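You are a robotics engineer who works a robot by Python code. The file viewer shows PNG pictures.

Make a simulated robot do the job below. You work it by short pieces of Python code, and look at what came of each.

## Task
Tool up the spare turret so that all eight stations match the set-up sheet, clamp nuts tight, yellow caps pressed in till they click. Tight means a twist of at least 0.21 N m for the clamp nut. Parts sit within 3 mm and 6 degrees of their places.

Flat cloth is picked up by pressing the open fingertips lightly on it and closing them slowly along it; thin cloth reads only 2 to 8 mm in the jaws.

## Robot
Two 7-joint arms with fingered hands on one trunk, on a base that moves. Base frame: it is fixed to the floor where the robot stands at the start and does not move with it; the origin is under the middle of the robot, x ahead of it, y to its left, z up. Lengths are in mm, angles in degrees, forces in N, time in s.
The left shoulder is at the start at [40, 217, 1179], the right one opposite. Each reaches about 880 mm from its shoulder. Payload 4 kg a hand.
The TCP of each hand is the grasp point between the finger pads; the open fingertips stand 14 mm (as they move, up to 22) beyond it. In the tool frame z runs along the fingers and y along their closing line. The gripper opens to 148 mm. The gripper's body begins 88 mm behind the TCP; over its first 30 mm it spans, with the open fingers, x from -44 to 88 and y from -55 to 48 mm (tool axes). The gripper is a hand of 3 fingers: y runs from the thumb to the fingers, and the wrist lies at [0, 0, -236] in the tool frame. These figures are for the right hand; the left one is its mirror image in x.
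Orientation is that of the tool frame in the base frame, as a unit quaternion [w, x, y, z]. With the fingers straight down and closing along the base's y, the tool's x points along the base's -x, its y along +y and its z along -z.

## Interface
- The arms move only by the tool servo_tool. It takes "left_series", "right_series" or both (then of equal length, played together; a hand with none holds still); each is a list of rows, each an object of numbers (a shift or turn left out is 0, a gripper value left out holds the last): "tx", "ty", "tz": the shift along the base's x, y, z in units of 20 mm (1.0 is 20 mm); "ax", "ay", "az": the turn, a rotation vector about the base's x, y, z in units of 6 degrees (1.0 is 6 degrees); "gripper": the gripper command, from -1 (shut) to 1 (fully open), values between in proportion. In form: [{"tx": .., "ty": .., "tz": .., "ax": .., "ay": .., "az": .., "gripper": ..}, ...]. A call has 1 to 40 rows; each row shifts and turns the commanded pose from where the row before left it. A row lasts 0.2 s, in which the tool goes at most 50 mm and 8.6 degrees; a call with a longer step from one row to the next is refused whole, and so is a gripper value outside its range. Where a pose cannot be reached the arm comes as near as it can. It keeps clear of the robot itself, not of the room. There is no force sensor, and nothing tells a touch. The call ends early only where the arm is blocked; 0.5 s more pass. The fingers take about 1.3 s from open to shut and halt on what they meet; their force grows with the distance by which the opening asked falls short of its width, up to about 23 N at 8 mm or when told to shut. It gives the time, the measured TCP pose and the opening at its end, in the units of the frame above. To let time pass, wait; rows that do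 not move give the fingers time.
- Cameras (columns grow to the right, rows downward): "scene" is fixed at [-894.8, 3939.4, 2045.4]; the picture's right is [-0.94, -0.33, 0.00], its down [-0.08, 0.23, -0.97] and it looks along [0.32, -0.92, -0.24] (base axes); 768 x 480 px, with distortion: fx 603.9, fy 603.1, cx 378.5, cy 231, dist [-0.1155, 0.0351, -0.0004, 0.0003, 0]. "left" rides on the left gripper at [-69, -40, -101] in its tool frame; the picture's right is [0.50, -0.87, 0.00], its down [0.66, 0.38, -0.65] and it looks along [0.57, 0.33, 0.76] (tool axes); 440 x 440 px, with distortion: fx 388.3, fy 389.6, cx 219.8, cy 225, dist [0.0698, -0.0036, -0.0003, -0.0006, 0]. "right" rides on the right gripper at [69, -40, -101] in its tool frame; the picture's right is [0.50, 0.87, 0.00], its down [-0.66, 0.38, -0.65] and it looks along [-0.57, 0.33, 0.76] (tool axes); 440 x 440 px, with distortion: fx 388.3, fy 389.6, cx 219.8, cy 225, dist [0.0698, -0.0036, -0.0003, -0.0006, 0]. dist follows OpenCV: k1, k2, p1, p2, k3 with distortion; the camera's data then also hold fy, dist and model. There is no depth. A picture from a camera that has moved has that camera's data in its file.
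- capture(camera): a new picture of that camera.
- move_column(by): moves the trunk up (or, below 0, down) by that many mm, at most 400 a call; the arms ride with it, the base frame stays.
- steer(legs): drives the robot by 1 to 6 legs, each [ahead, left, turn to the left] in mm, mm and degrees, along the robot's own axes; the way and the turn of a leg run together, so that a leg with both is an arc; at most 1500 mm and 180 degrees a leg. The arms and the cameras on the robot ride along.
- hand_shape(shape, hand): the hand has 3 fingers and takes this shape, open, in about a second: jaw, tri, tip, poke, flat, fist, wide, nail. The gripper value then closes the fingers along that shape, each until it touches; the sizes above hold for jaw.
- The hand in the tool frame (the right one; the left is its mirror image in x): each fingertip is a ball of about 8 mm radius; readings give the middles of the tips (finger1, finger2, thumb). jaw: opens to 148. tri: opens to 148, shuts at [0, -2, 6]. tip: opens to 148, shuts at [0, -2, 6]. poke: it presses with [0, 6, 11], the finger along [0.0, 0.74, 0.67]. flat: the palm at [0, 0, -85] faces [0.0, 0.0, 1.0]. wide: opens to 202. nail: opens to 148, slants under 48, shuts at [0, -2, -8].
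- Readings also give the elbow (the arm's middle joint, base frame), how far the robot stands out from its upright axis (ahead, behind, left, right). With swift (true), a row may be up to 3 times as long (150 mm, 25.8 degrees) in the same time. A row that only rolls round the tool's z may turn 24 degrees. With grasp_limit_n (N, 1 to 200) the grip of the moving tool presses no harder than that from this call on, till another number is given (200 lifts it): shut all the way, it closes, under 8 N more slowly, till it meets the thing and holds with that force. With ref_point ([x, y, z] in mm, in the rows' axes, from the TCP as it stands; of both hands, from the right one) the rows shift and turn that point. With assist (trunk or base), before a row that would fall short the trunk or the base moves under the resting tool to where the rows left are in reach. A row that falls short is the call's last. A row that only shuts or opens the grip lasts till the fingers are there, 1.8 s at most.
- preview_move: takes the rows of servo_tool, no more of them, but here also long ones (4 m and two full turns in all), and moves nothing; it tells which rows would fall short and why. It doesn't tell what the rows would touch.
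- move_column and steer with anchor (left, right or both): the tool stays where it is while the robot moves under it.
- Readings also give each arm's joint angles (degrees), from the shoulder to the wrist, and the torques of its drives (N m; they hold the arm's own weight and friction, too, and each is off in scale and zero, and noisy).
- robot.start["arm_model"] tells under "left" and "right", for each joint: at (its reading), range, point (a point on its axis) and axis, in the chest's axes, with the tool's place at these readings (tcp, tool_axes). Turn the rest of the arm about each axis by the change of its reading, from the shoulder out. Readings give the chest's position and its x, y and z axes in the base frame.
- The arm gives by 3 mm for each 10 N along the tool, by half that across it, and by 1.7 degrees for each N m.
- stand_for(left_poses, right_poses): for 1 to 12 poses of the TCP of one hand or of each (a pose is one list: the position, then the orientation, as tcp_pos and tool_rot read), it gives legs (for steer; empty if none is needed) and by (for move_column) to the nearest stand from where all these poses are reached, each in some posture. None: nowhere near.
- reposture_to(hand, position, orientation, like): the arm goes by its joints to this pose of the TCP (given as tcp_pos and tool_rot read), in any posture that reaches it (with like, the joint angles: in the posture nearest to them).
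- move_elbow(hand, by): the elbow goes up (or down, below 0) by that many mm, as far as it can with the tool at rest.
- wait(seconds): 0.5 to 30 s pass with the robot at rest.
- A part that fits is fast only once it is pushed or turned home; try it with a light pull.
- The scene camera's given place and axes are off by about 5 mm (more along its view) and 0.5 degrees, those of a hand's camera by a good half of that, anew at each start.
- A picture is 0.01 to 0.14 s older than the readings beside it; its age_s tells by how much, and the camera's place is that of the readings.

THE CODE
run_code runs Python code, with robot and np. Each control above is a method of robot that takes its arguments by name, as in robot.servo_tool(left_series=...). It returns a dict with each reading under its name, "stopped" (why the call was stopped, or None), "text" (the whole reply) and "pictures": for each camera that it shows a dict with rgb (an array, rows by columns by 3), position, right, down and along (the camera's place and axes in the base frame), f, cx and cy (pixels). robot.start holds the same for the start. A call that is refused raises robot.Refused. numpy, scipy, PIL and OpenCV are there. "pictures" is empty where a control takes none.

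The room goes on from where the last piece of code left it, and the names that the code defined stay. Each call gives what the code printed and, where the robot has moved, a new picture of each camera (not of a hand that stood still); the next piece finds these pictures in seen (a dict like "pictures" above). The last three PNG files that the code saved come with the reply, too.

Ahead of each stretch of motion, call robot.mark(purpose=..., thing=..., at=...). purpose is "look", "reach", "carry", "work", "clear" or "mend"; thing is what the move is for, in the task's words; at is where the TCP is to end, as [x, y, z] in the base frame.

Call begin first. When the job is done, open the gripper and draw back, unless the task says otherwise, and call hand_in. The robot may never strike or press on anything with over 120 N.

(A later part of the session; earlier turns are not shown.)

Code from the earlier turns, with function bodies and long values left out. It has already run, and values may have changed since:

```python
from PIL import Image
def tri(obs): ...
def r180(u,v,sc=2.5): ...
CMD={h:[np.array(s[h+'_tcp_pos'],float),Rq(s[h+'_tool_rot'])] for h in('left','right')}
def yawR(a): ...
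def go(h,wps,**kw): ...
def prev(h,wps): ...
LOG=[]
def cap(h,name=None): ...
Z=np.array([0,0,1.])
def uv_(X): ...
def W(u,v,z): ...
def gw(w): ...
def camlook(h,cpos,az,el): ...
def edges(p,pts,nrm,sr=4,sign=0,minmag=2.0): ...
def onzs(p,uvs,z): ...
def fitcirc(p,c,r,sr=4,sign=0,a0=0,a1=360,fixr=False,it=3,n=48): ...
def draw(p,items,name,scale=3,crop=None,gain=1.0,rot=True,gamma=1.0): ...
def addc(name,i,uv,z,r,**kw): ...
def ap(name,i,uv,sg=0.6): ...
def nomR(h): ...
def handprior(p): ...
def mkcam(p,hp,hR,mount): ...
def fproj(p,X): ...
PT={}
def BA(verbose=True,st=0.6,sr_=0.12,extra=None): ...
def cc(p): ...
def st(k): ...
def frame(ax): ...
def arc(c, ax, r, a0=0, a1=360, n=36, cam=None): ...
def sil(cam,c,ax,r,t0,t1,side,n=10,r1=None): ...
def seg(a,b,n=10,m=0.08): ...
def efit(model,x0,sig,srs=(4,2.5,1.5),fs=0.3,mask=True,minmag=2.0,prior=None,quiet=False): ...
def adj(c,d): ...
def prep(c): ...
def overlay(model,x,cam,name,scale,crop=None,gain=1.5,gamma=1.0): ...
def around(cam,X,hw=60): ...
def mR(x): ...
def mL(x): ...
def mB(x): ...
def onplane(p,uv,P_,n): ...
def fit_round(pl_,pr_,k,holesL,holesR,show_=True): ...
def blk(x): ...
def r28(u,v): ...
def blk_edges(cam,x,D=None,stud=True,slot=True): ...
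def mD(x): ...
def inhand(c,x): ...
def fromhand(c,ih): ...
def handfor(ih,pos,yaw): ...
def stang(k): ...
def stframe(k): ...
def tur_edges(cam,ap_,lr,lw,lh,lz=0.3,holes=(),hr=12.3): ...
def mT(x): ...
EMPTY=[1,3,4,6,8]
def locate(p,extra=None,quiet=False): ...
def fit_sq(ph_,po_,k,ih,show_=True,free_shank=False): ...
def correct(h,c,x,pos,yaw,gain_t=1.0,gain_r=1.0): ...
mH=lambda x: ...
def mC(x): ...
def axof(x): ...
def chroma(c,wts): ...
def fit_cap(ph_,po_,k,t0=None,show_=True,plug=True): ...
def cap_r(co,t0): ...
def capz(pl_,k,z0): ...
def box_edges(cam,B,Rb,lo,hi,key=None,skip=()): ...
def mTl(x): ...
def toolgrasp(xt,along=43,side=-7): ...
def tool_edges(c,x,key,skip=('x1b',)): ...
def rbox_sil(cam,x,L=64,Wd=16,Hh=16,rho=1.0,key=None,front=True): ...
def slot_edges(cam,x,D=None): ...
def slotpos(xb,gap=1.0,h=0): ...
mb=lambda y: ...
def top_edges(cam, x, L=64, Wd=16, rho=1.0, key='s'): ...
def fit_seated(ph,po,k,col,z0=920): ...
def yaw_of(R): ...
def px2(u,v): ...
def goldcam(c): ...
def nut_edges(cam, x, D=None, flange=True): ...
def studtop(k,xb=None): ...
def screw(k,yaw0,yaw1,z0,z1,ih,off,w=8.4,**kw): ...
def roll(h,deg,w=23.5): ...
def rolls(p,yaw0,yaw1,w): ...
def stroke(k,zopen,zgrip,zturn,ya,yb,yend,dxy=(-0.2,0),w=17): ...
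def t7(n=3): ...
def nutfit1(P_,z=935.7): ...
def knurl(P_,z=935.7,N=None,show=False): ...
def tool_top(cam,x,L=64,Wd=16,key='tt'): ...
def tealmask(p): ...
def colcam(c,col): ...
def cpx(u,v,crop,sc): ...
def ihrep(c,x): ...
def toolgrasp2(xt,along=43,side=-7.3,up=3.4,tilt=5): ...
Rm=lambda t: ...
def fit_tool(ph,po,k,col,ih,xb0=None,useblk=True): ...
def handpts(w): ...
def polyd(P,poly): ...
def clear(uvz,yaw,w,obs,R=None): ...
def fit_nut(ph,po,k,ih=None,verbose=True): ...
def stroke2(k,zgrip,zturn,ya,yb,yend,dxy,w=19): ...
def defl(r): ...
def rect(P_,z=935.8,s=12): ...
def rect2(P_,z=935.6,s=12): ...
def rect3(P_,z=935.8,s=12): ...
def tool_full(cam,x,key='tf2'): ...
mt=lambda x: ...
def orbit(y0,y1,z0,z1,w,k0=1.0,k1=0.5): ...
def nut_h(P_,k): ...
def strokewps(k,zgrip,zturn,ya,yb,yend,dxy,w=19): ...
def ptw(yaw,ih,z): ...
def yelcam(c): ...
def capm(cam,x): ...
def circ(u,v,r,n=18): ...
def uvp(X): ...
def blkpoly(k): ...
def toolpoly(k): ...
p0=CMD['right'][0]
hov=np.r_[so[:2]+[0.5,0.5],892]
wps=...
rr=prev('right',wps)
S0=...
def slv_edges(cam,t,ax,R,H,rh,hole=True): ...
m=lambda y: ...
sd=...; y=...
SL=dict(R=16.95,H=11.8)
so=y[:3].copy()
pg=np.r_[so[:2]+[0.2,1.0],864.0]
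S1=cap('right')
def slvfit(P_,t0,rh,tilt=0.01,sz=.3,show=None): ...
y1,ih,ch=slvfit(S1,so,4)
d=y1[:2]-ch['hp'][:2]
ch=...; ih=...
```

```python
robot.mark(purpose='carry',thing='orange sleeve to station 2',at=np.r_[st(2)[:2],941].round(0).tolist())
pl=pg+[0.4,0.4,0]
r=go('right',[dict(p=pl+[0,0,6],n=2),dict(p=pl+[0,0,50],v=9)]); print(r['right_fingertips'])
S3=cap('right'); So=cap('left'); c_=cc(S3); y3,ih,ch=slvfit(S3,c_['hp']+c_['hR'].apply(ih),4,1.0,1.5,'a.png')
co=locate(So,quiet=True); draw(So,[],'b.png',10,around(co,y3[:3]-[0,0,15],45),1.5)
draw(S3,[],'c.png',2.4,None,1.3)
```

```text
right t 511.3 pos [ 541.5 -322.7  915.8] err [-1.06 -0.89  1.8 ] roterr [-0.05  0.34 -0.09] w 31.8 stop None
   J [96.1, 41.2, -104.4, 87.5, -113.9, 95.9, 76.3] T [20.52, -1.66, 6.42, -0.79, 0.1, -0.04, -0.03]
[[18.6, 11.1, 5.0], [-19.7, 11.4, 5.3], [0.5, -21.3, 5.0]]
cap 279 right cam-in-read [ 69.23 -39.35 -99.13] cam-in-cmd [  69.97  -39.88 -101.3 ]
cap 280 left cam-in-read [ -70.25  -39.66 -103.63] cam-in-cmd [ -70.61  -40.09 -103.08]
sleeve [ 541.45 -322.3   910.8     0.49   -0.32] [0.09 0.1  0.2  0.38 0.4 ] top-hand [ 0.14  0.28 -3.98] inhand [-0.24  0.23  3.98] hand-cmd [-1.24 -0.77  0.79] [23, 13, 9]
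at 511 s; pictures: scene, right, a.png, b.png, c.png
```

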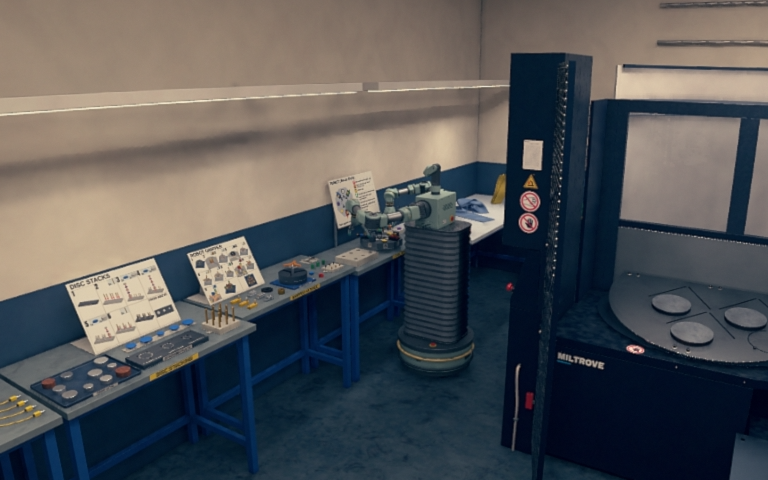

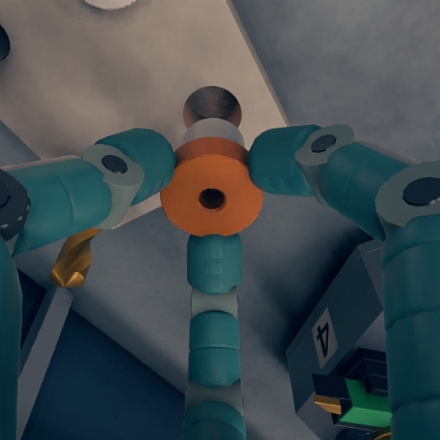

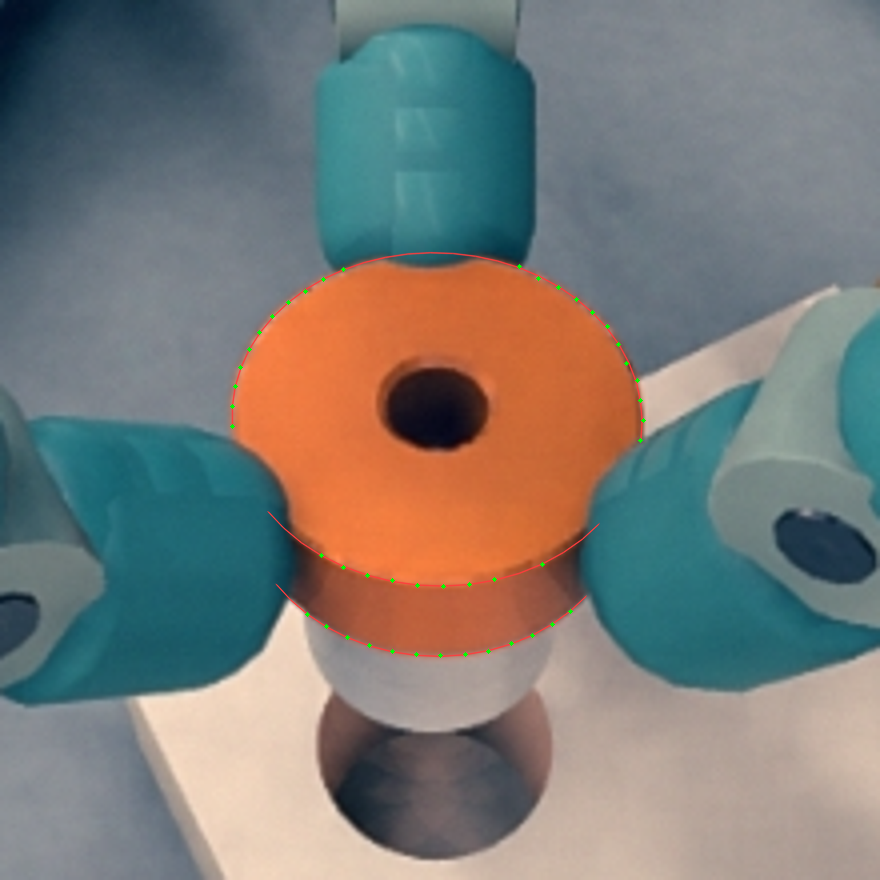

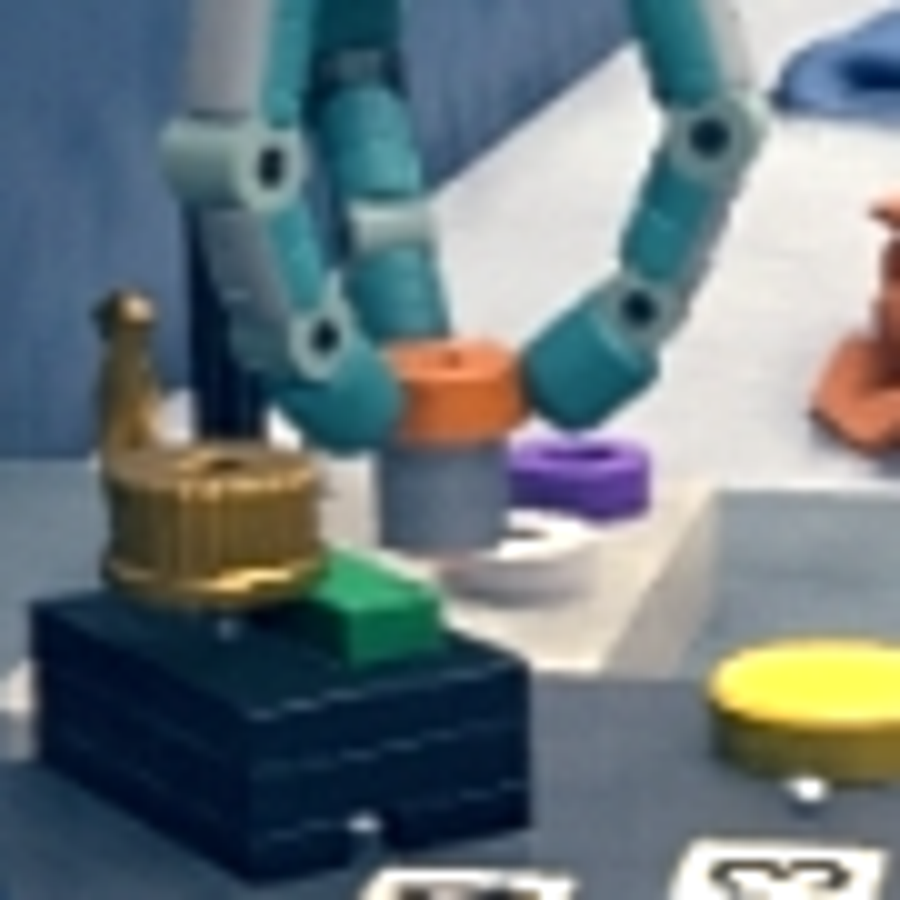

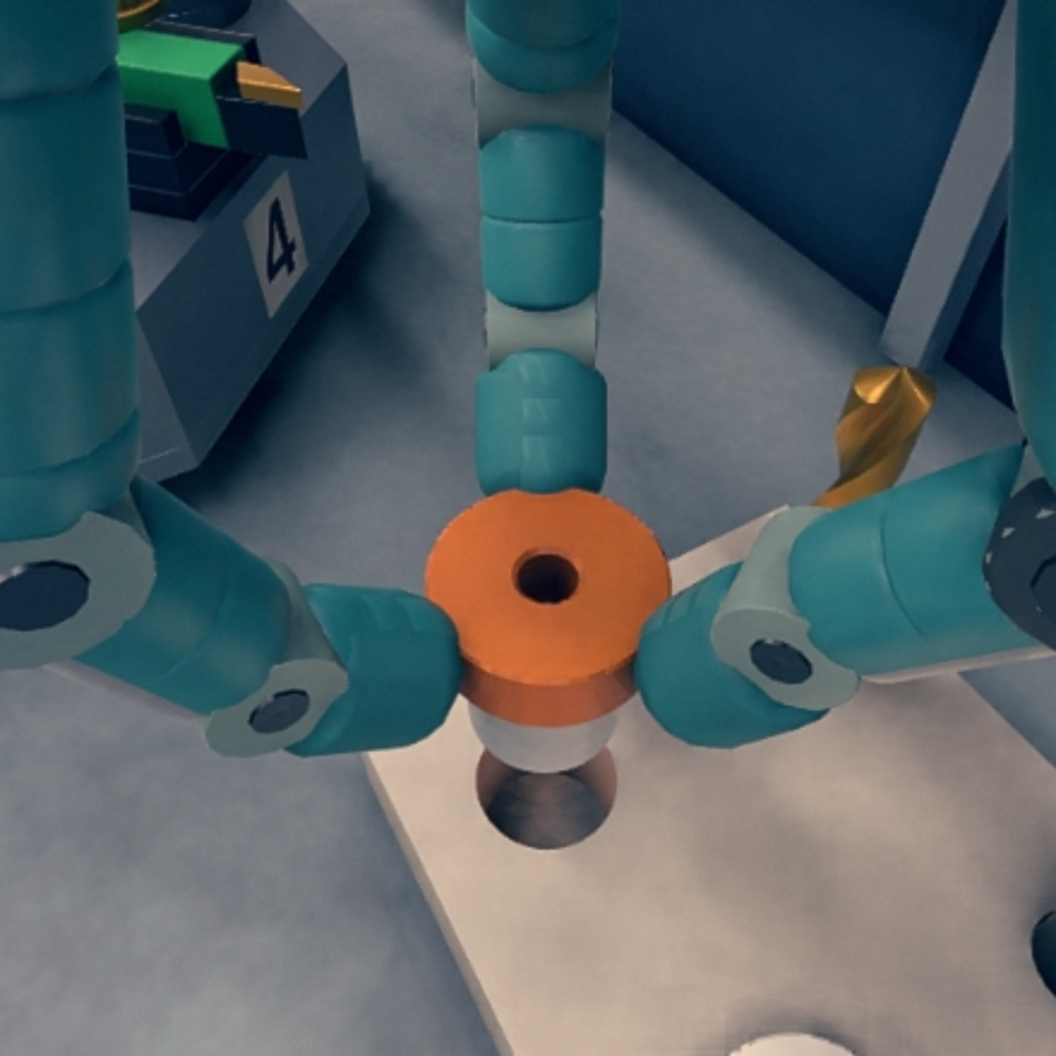

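```python
def m(y):
    t=y3[:3];ax=axof(y[2:4]); b=t-ax*y[1]
    return [(ch,arc(b,ax,y[0],-80,80,20,cam=ch)),(co,arc(b,ax,y[0],-60,60,8,cam=co))]
y,sd=efit(m,[12,34,0,0],[1,4,.5,.5],srs=(6,3,1.5)); print(y,sd)
overlay(m,y,ch,'a.png',6,around(ch,y3[:3]-[0,0,30],70))
SL['r']=y[0];SL['L']=y[1]; IHS=ih.copy()
RBT=924.2
R2=yawR(-8); ph=np.r_[st(2)[:2]+[0.9,0.9],RBT+9+SL['L']-0.8]-R2.apply(IHS)
wps=[dict(p=W(575,-168,948),v=25),dict(p=W(470,-55,985),R=R2,v=35),dict(p=ph+[4,-6,8],v=25),dict(p=ph,v=8)]
rr=prev('right',wps); print(ph)
```

```text
fit n/med [(18, 0.02, 0.12), (8, -0.39, 0.39)]
[12.51 34.43  0.72  0.06] [0.12 0.35 0.3  0.28]
12 every row is in reach
right fingertips at the last pose, as now bent (base frame): [[401.0, -88.0, 967.0], [440.0, -94.0, 967.0], [415.0, -123.0, 967.0]]
[ 418.77 -101.15  970.81]
at 511 s; pictures: scene, a.png
```

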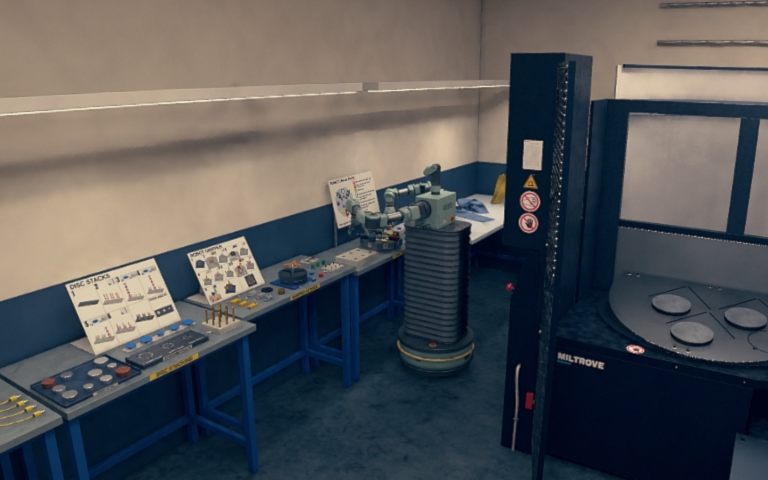

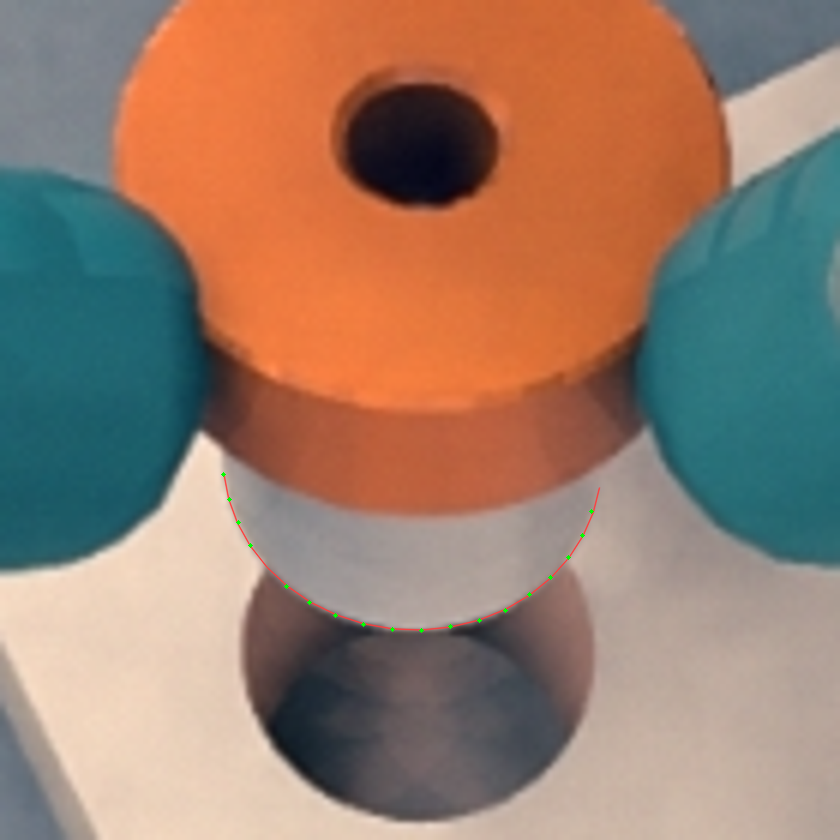

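```python
r=go('right',wps); print(r['right_fingertips'])
Ph=cap('right'); Po=cap('left')
RB={k:dict(c=np.r_[st(k)[:2],RBT]) for k in (2,5,7)}; RBD=dict(R=24.,rb=13.)
def rb_edges(cam,c,D=None,bore=True,near=(-100,100)):
    D=D or RBD
    out=[(cam,arc(c-[0,0,.4],Z,D['R'],100,260,20,cam=cam)),(cam,arc(c-[0,0,.4],Z,D['R'],-75,75,20,cam=cam)),(cam,sil(cam,c,Z,D['R'],-30,-3,1,8)),(cam,sil(cam,c,Z,D['R'],-30,-3,-1,8))]
    if bore: out.append((cam,arc(c,Z,D['rb'],near[0],near[1],20,cam=cam)))
    return out
ch=locate(Ph); co=locate(Po)
it=lambda cam:[('l',fproj(cam,Pw),(255,60,60)) for _,Pw in rb_edges(cam,RB[2]['c'])]
draw(ch,it(ch),'a.png',4,around(ch,RB[2]['c']+[0,0,15],120),1.6); draw(co,it(co),'b.png',10,around(co,RB[2]['c']+[0,0,10],45),1.6)
```

```text
right t 514.3 pos [ 418.6 -101.1  972. ] err [-0.17  0.05  1.19] roterr [0.24 0.1  0.09] w 31.4 stop None
   J [96.5, 27.0, -91.6, 123.7, -118.4, 106.3, 147.7] T [17.19, -0.9, 6.1, -0.84, 0.08, -0.08, 0.0]
[[18.6, 11.1, 5.0], [-18.7, 12.0, 4.8], [0.5, -21.3, 5.0]]
cap 281 right cam-in-read [ 69.49 -39.53 -99.4 ] cam-in-cmd [  69.38  -39.99 -100.59]
cap 282 left cam-in-read [ -70.29  -39.69 -103.54] cam-in-cmd [ -70.88  -40.44 -103.22]
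locate right [-0.97, 0.25, 0.08, -0.04, 0.05, -0.06] sd [0.09, 0.14, 0.13] n 153 hand-cmd [-1.33  0.39  0.43]
locate left [0.3, 0.47, -0.68, -0.0, 0.11, 0.0] sd [0.36, 0.27, 0.33] n 186 hand-cmd [ 0.63  2.07 -0.48]
at 514 s; pictures: scene, right, a.png, b.png
```

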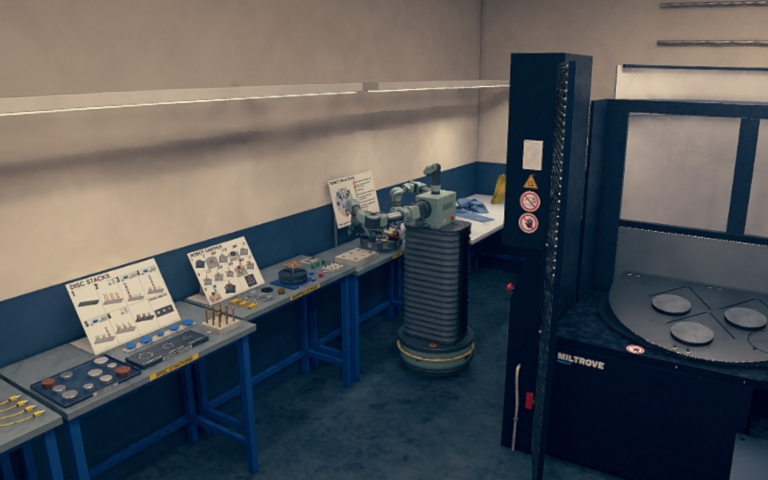

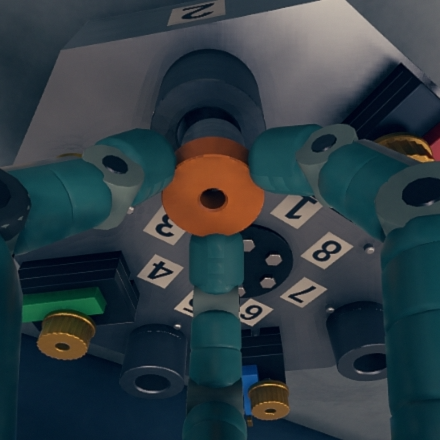

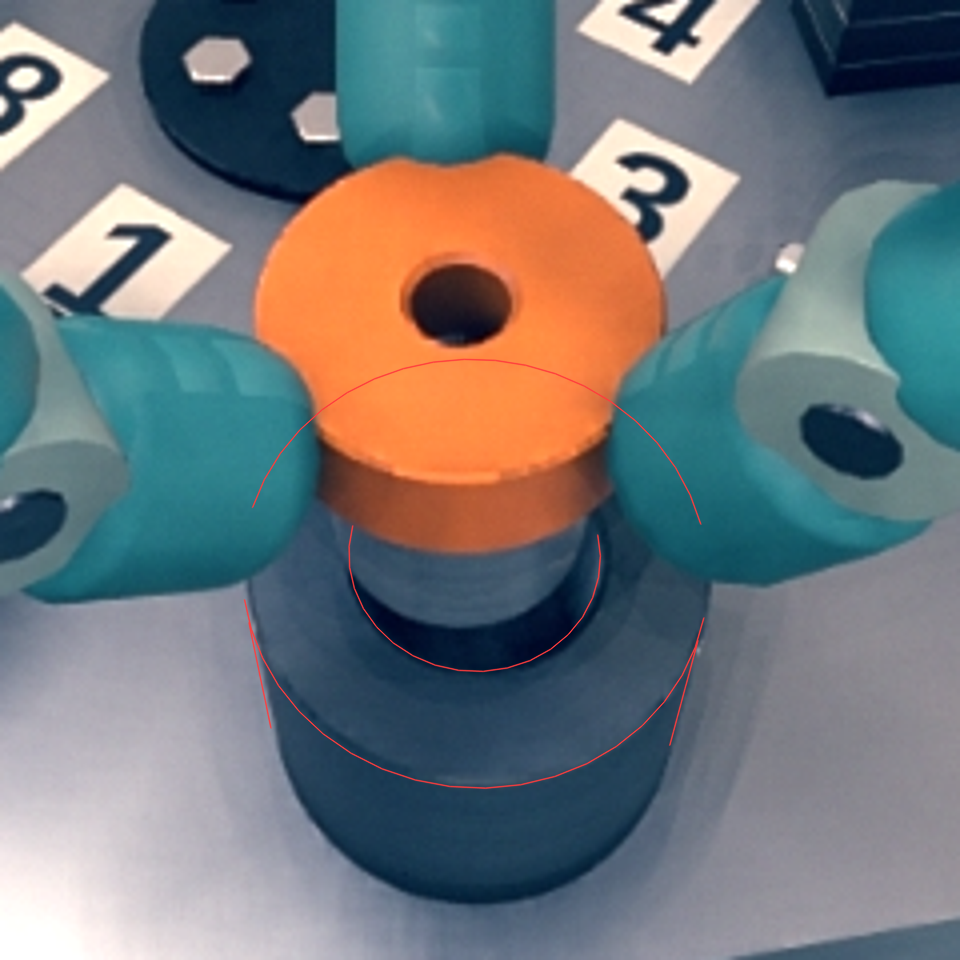

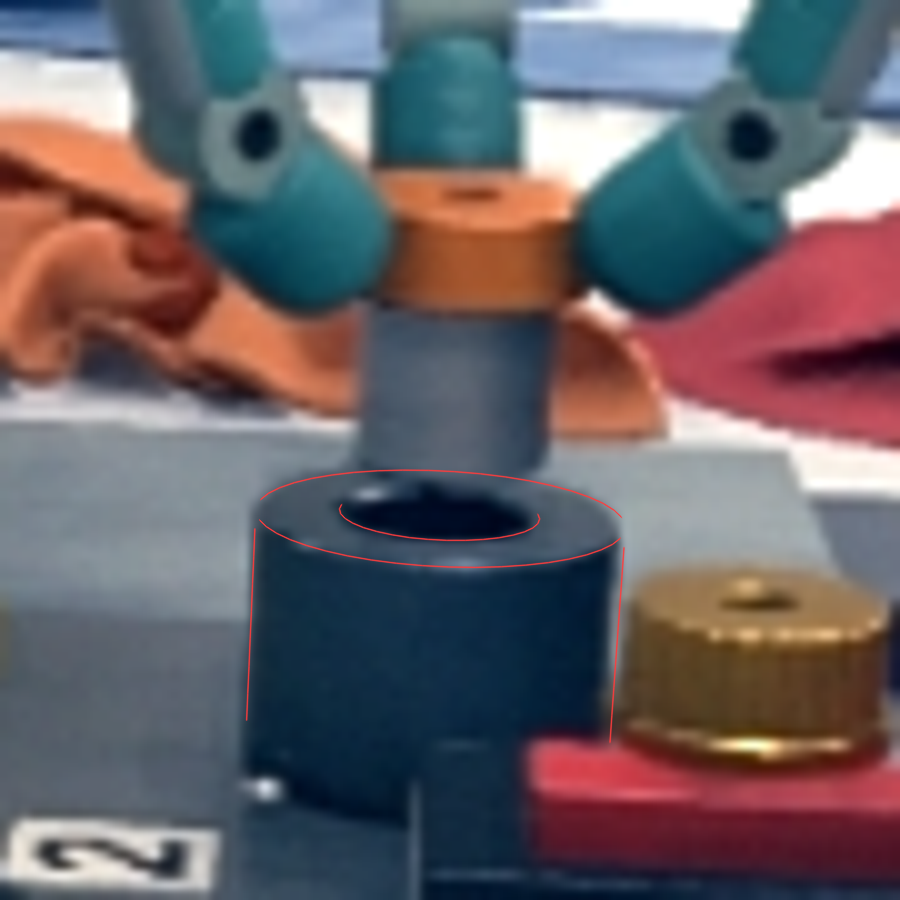

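```python
def fit_sleeve(Ph,Po,k,show=True,inside=False,gain=1.6):
    ch=locate(Ph,quiet=True); co=locate(Po,quiet=True)
    def m(y):
        c=y[:3]; t=y[3:6]; ax=axof(y[6:8]); b=t-ax*SL['L']; R=RBD['R']
        out=[(ch,arc(c-[0,0,.5],Z,R,-80,80,20,cam=ch)),(ch,sil(ch,c,Z,R,-32,-6,1,8)),(ch,sil(ch,c,Z,R,-32,-6,-1,8)),(ch,arc(np.r_[c[:2],st(k)[2]+.5],Z,R,-70,70,16,cam=ch)),
             (co,sil(co,c,Z,R,-22,-3,1,8)),(co,sil(co,c,Z,R,-22,-3,-1,8)),(co,arc(c-[0,0,.4],Z,R,-60,60,10,cam=co))]
        out+=slv_edges(ch,t,ax,SL['R'],SL['H'],0,hole=False)+[(ch,arc(t-.5*ax,ax,SL['R'],-50,50,16,cam=ch))]
        out+=[(co,arc(t-ax*SL['H'],ax,SL['R'],-45,45,8,cam=co)),(co,arc(t-ax*.3,ax,SL['R'],135,225,8,cam=co))]
        lo=max(-SL['L']+2,RBT+3-t[2])
        if lo<-SL['H']-6: out+=[(co,sil(co,t,ax,SL['r'],lo,-SL['H']-3,s,8)) for s in (1,-1)]
        if not inside: out+=[(ch,arc(b,ax,SL['r'],-75,75,20,cam=ch))]
        return out
    y0=np.r_[RB[k]['c'],ch['hp']+ch['hR'].apply(IHS),0,0]
    y,sd=efit(m,y0,[.6,.6,.3,1.5,1.5,1.,1,1],srs=(4,2.5,1.5),quiet=not show)
    b=y[3:6]-axof(y[6:8])*SL['L']; ih=ch['hR'].inv().apply(y[3:6]-ch['hp'])
    print('block-st',y[:3]-st(k),'tilt',y[6:8],'sd',sd.round(2)); print('bottom-block',b-y[:3],'top-block',y[3:6]-y[:3],'inhand',ih,'hand-cmd',ch['hp']-Ph['cmd'][0])
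    if show:
        overlay(m,y,ch,'a.png',4,around(ch,y[:3]+[0,0,15],120),gain); overlay(m,y,co,'b.png',10 if k!=7 else 6,around(co,y[:3]+[0,0,10],45 if k!=7 else 75),gain)
    return y,b-y[:3],ih,ch
y,d,ih,ch=fit_sleeve(Ph,Po,2)
```

```text
fit n/med [(13, 0.08, 0.16), (8, -0.08, 0.15), (8, 0.08, 0.08), (16, -0.04, 0.04), (8, -0.75, 0.75), (8, 0.33, 0.33), (10, 0.15, 0.25), (22, 0.09, 0.13), (12, -0.03, 0.05), (12, 0.04, 0.08), (5, -0.0, 0.13), (2, -0.28, 0.28), (7, -0.35, 0.35), (7, 0.19, 0.21), (20, 0.03, 0.11)]
block-st [ 0.41 -0.25 35.58] tilt [-0.16  0.13] sd [0.05 0.04 0.15 0.08 0.05 0.13 0.11 0.15]
bottom-block [-1.12  1.74  9.07] top-block [-1.21  1.82 43.5 ] inhand [0.15 0.44 3.81] hand-cmd [-1.33  0.39  0.43]
at 514 s; pictures: a.png, b.png
```

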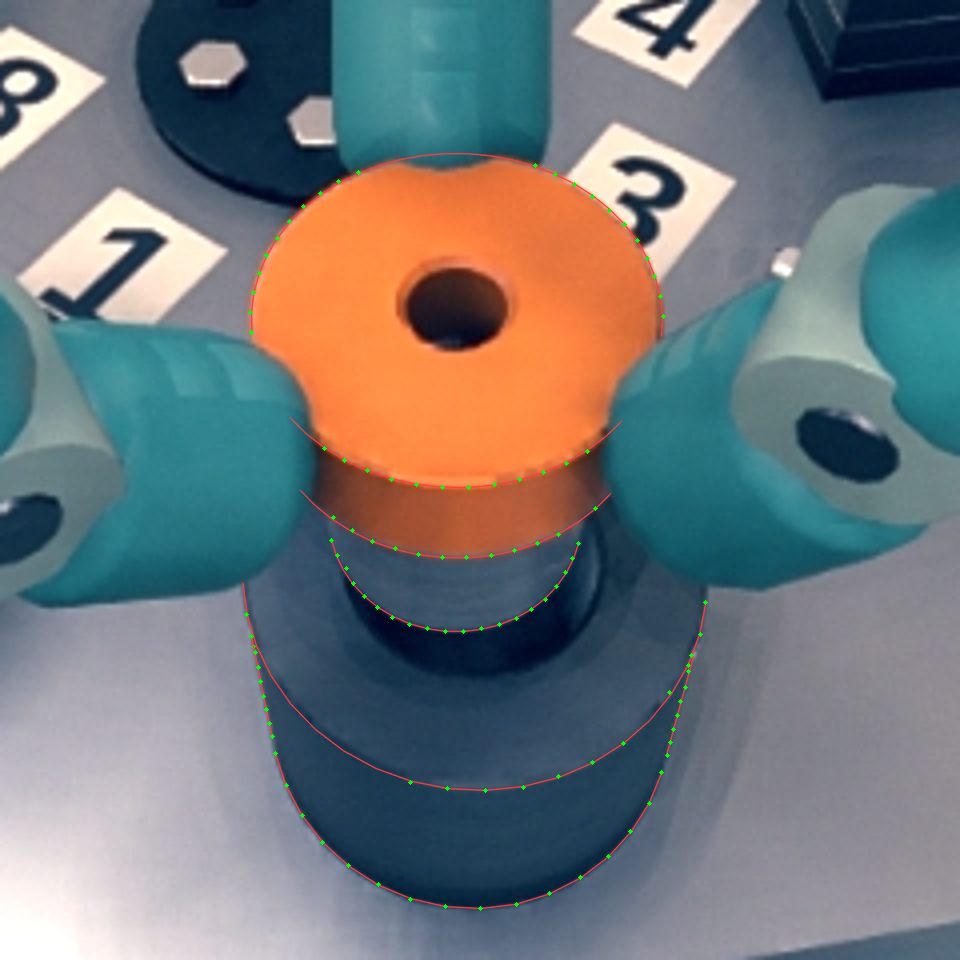

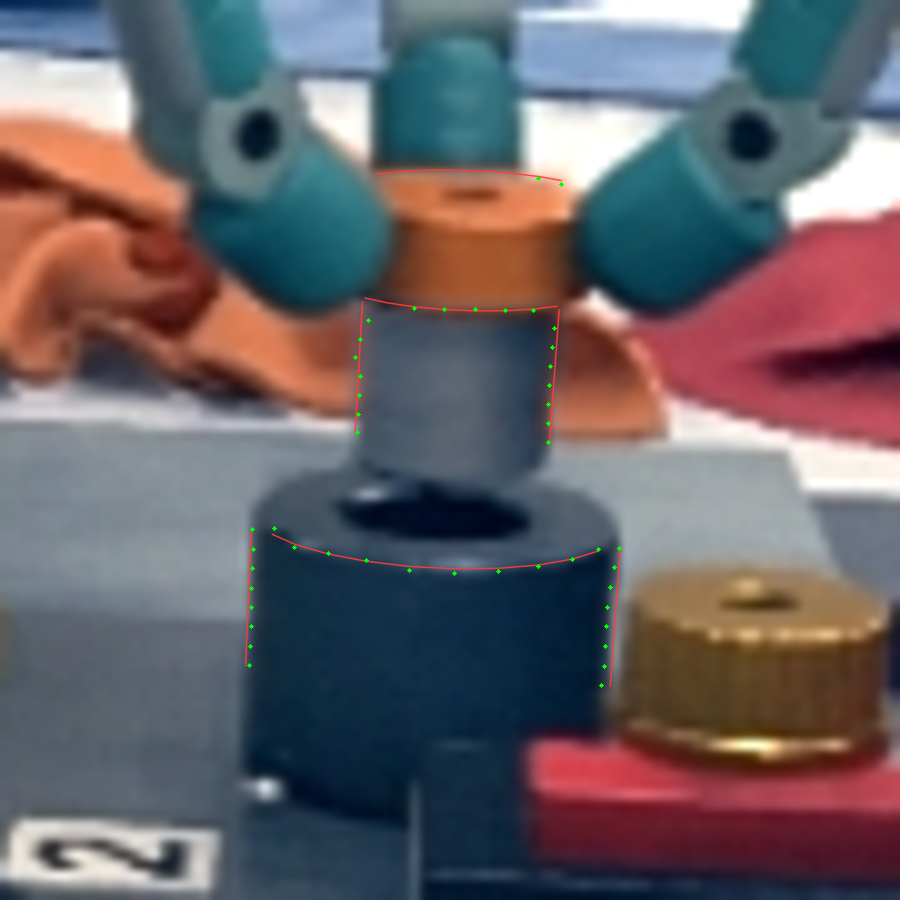

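```python
RB[2]['c']=y[:3].copy(); IHS=ih.copy()
r=go('right',[dict(p=CMD['right'][0]+[0.9,-1.4,-6.0],n=3)])
Ph=cap('right'); Po=cap('left'); y,d,ih,ch=fit_sleeve(Ph,Po,2)
```

```text
right t 515.3 pos [ 420.  -102.9  966.5] err [ 0.33 -0.35  1.69] roterr [0.24 0.1  0.09] w 31.4 stop None
   J [95.8, 27.2, -92.1, 123.6, -119.0, 105.8, 147.5] T [17.32, -0.12, 5.86, -0.65, 0.06, -0.16, 0.0]
cap 283 right cam-in-read [ 70.37 -39.04 -99.89] cam-in-cmd [  69.7   -39.84 -101.59]
cap 284 left cam-in-read [ -70.34  -39.6  -103.54] cam-in-cmd [ -71.05  -40.41 -103.18]
  fit n/med [(12, -0.04, 0.15), (8, -0.01, 0.06), (8, 0.01, 0.1), (16, 0.05, 0.07), (8, -0.77, 0.77), (8, 0.29, 0.29), (10, 0.24, 0.36), (22, 0.07, 0.16), (11, 0.05, 0.07), (12, 0.03, 0.07), (7, 0.2, 0.2), (7, 0.16, 0.2), (8, -0.53, 0.53), (6, 0.45, 0.45), (16, 0.01, 0.08)]
block-st [ 0.4  -0.22 35.5 ] tilt [-0.16 -0.02] sd [0.05 0.04 0.15 0.08 0.05 0.13 0.12 0.18]
bottom-block [0.24 0.13 3.39] top-block [ 0.15  0.12 37.82] inhand [0.03 0.29 3.8 ] hand-cmd [-0.99  0.28  0.66]
at 515 s; pictures: scene, right, a.png, b.png
```

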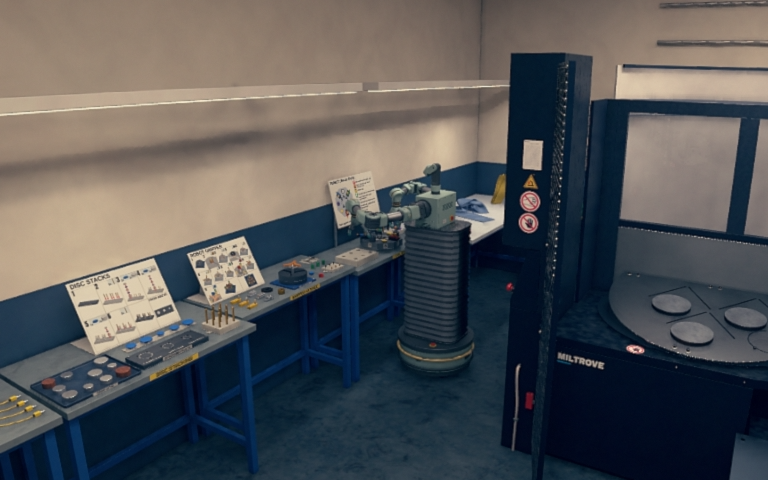

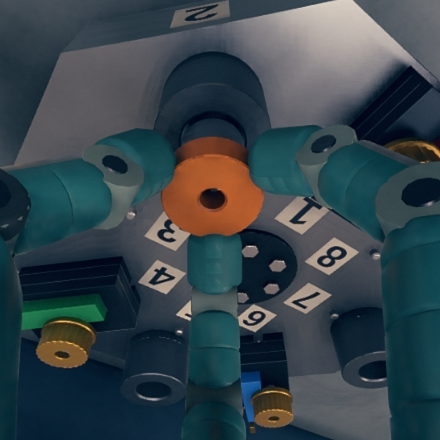

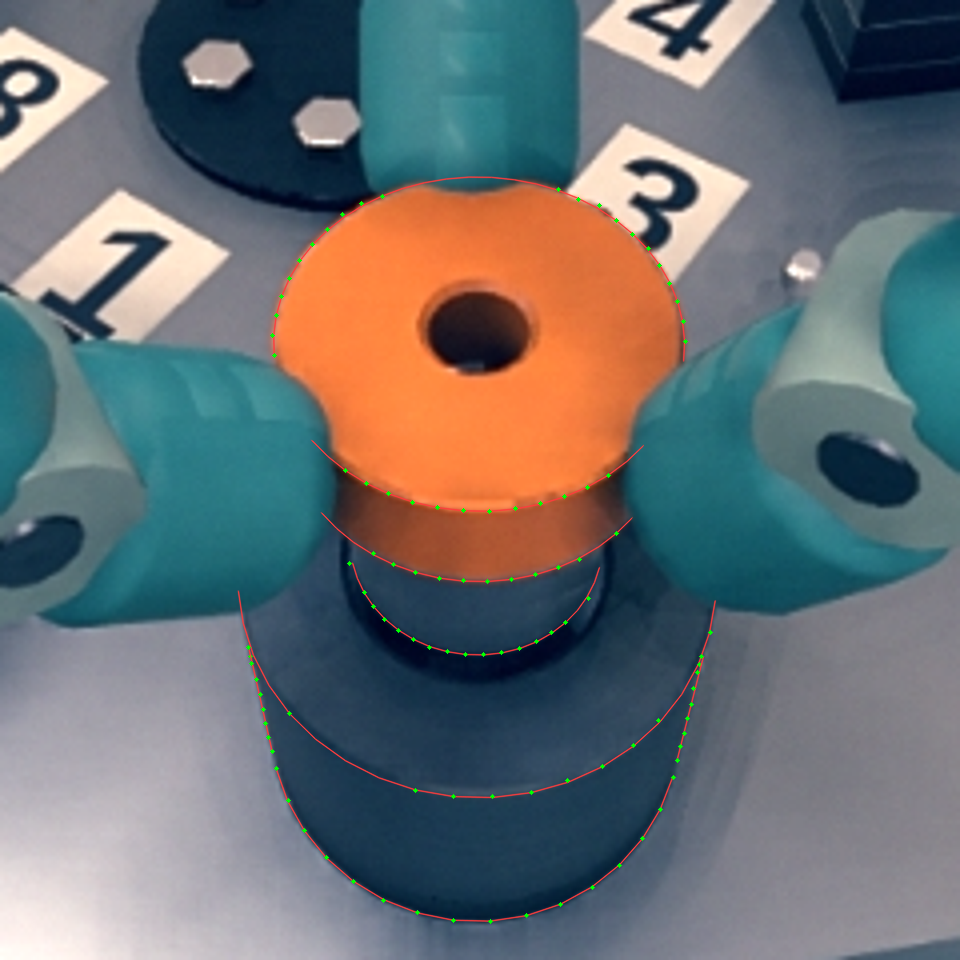

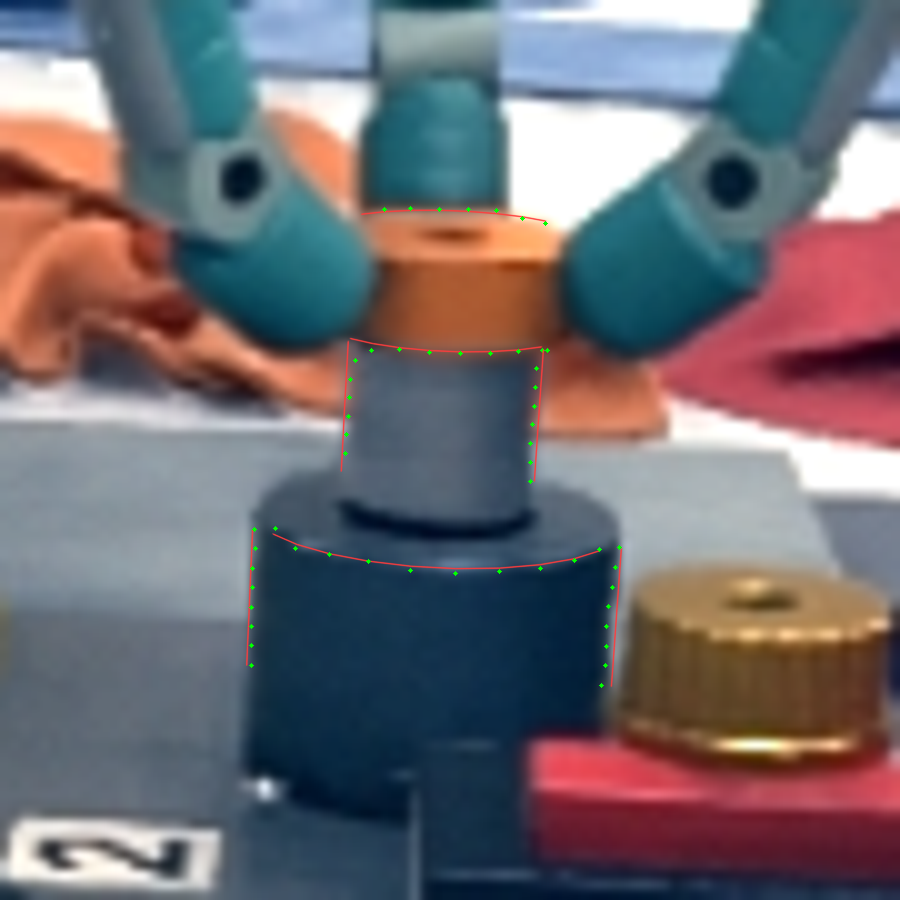

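```python
p3=CMD['right'][0]+[0.0,-0.1,0]
r=go('right',[dict(p=p3+[0,0,-8],n=4),dict(p=p3+[0.2,0,-25.4],n=5)]); print(r['right_fingertips'])
Ph=cap('right'); Po=cap('left'); y,d,ih,ch=fit_sleeve(Ph,Po,2,inside=True)
```

```text
right t 518.1 pos [ 418.3 -103.2  941.1] err [-1.57 -0.55  1.69] roterr [0.24 0.1  0.09] w 31.4 stop None
   J [93.0, 27.2, -93.9, 123.8, -122.0, 104.1, 148.6] T [17.19, 0.19, 5.42, -0.27, 0.16, 0.02, -0.12]
[[18.6, 11.1, 5.0], [-19.1, 11.8, 5.0], [0.5, -21.3, 5.0]]
cap 285 right cam-in-read [ 69.09 -38.77 -99.29] cam-in-cmd [  70.28  -40.02 -100.99]
cap 286 left cam-in-read [ -70.34  -39.6  -103.54] cam-in-cmd [ -71.12  -40.44 -103.24]
  fit n/med [(7, -0.05, 0.13), (2, 0.1, 0.16), (1, 0.1, 0.1), (16, 0.02, 0.08), (7, -0.82, 0.82), (6, 0.28, 0.28), (2, 0.1, 0.44), (20, -0.06, 0.14), (13, -0.0, 0.07), (11, 0.03, 0.08), (6, -0.14, 0.18), (8, 0.06, 0.1)]
block-st [ 0.38 -0.23 35.72] tilt [ 0.22 -0.32] sd [0.05 0.06 0.15 0.08 0.06 0.13 0.28 0.38]
bottom-block [ -0.6    0.1  -22.14] top-block [-0.47 -0.09 12.29] inhand [0.29 0.4  3.6 ] hand-cmd [-1.57  0.02  0.54]
at 518 s; pictures: scene, right, a.png, b.png
```

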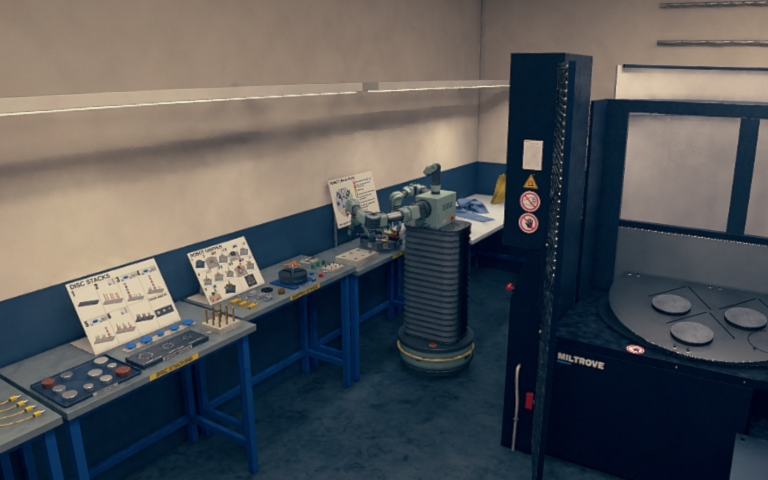

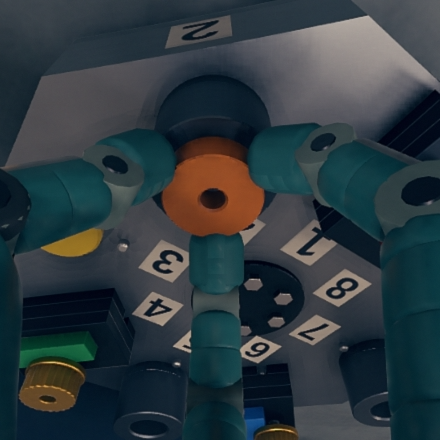

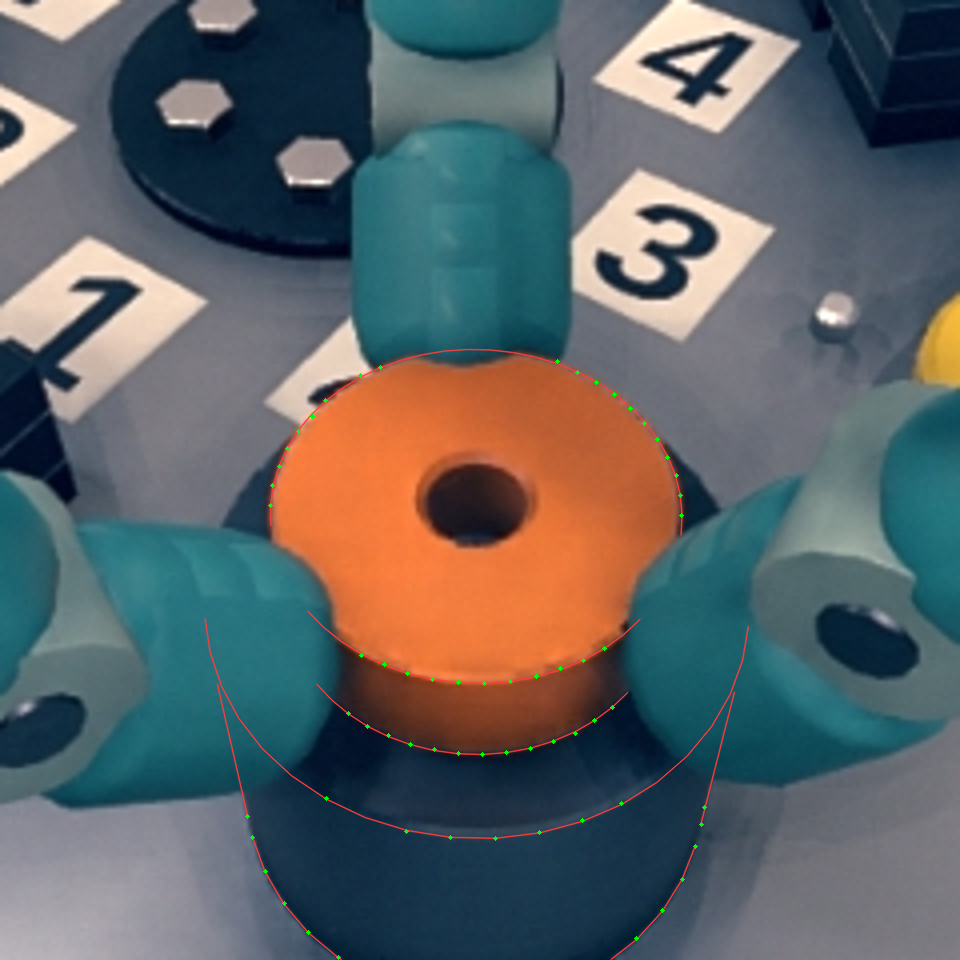

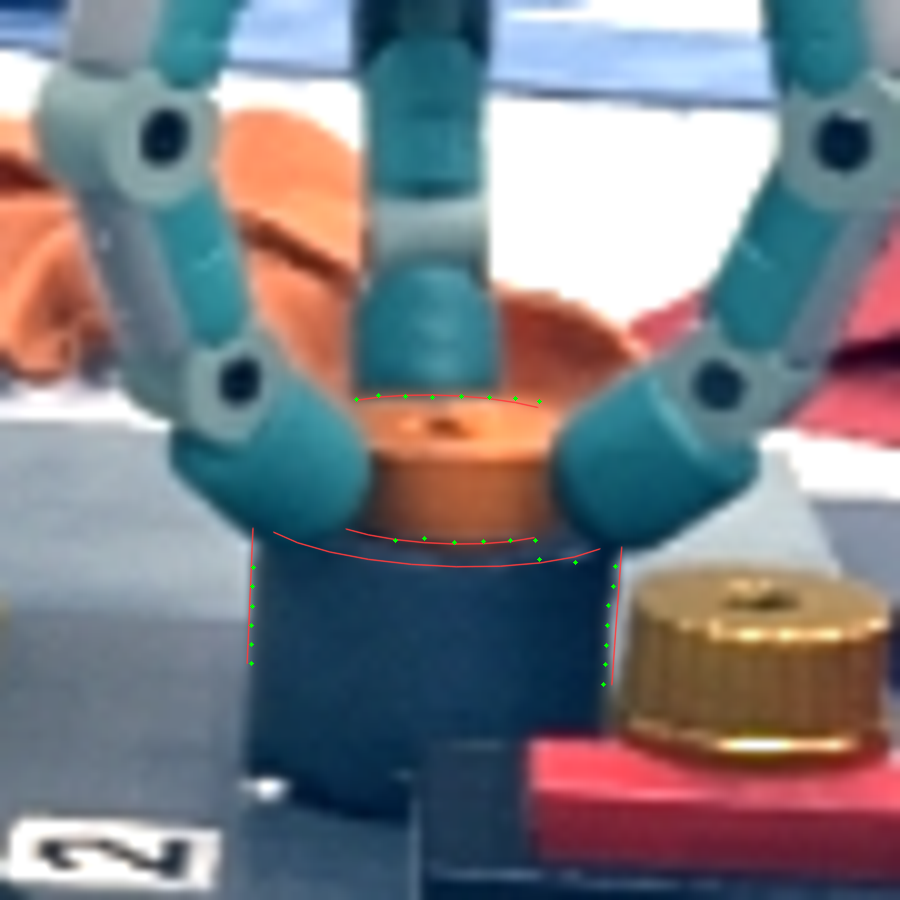

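```python
co=locate(Po,quiet=True)
gt,e=tri([(cc(S0),r180(960,226,2.4)),(cc(S3),r180(902,368,2.4))]); print('gold tip',uv_(gt),e)
it=[]
for v in (-190,-260,-330):
    it.append(('p',fproj(co,[W(658,v,z) for z in range(850,961,10)]),(255,0,0)))
cr_=around(co,W(658,-260,900),45)
draw(co,it,'a.png',10,cr_,1.6)
for n in ('M0','M1','M2','G0'):
    P_=globals()[n]; print(n,uv_(P_['position']).round(),fproj(P_,[W(658,-260,850),W(658,-260,940)]).round())
it=[]
P_=cc(LOG[237])
for v in (-190,-260,-330):
    it.append(('p',fproj(P_,[W(658,v,z) for z in range(850,961,10)]),(255,0,0)))
draw(P_,it,'b.png',6,(0,300,140,440),1.6)
ims=[]
for P_ in (LOG[1],LOG[4]):
    P_=cc(P_); it=[]
    for v in (-190,-260,-330):
        it.append(('p',fproj(P_,[W(658,v,z) for z in range(850,961,10)]),(255,0,0)))
    ims.append(draw(P_,it,None,4,around(P_,W(658,-260,890),100),1.5))
Image.fromarray(np.hstack(ims)).save('c.png')
```

```text
gold tip [ 657.36 -192.89  925.63] [0.3, 0.3]
M0 [533. -64. 995.] [[107. 337.]
 [ 60. 511.]]
M1 [534. -64. 939.] [[ 80. 431.]
 [ -3. 729.]]
M2 [ 527.   48. 1060.] [[ 34. 320.]
 [-16. 430.]]
G0 [394. -90. 980.] [[390. 412.]
 [451. 592.]]
at 518 s; pictures: a.png, b.png, c.png
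```

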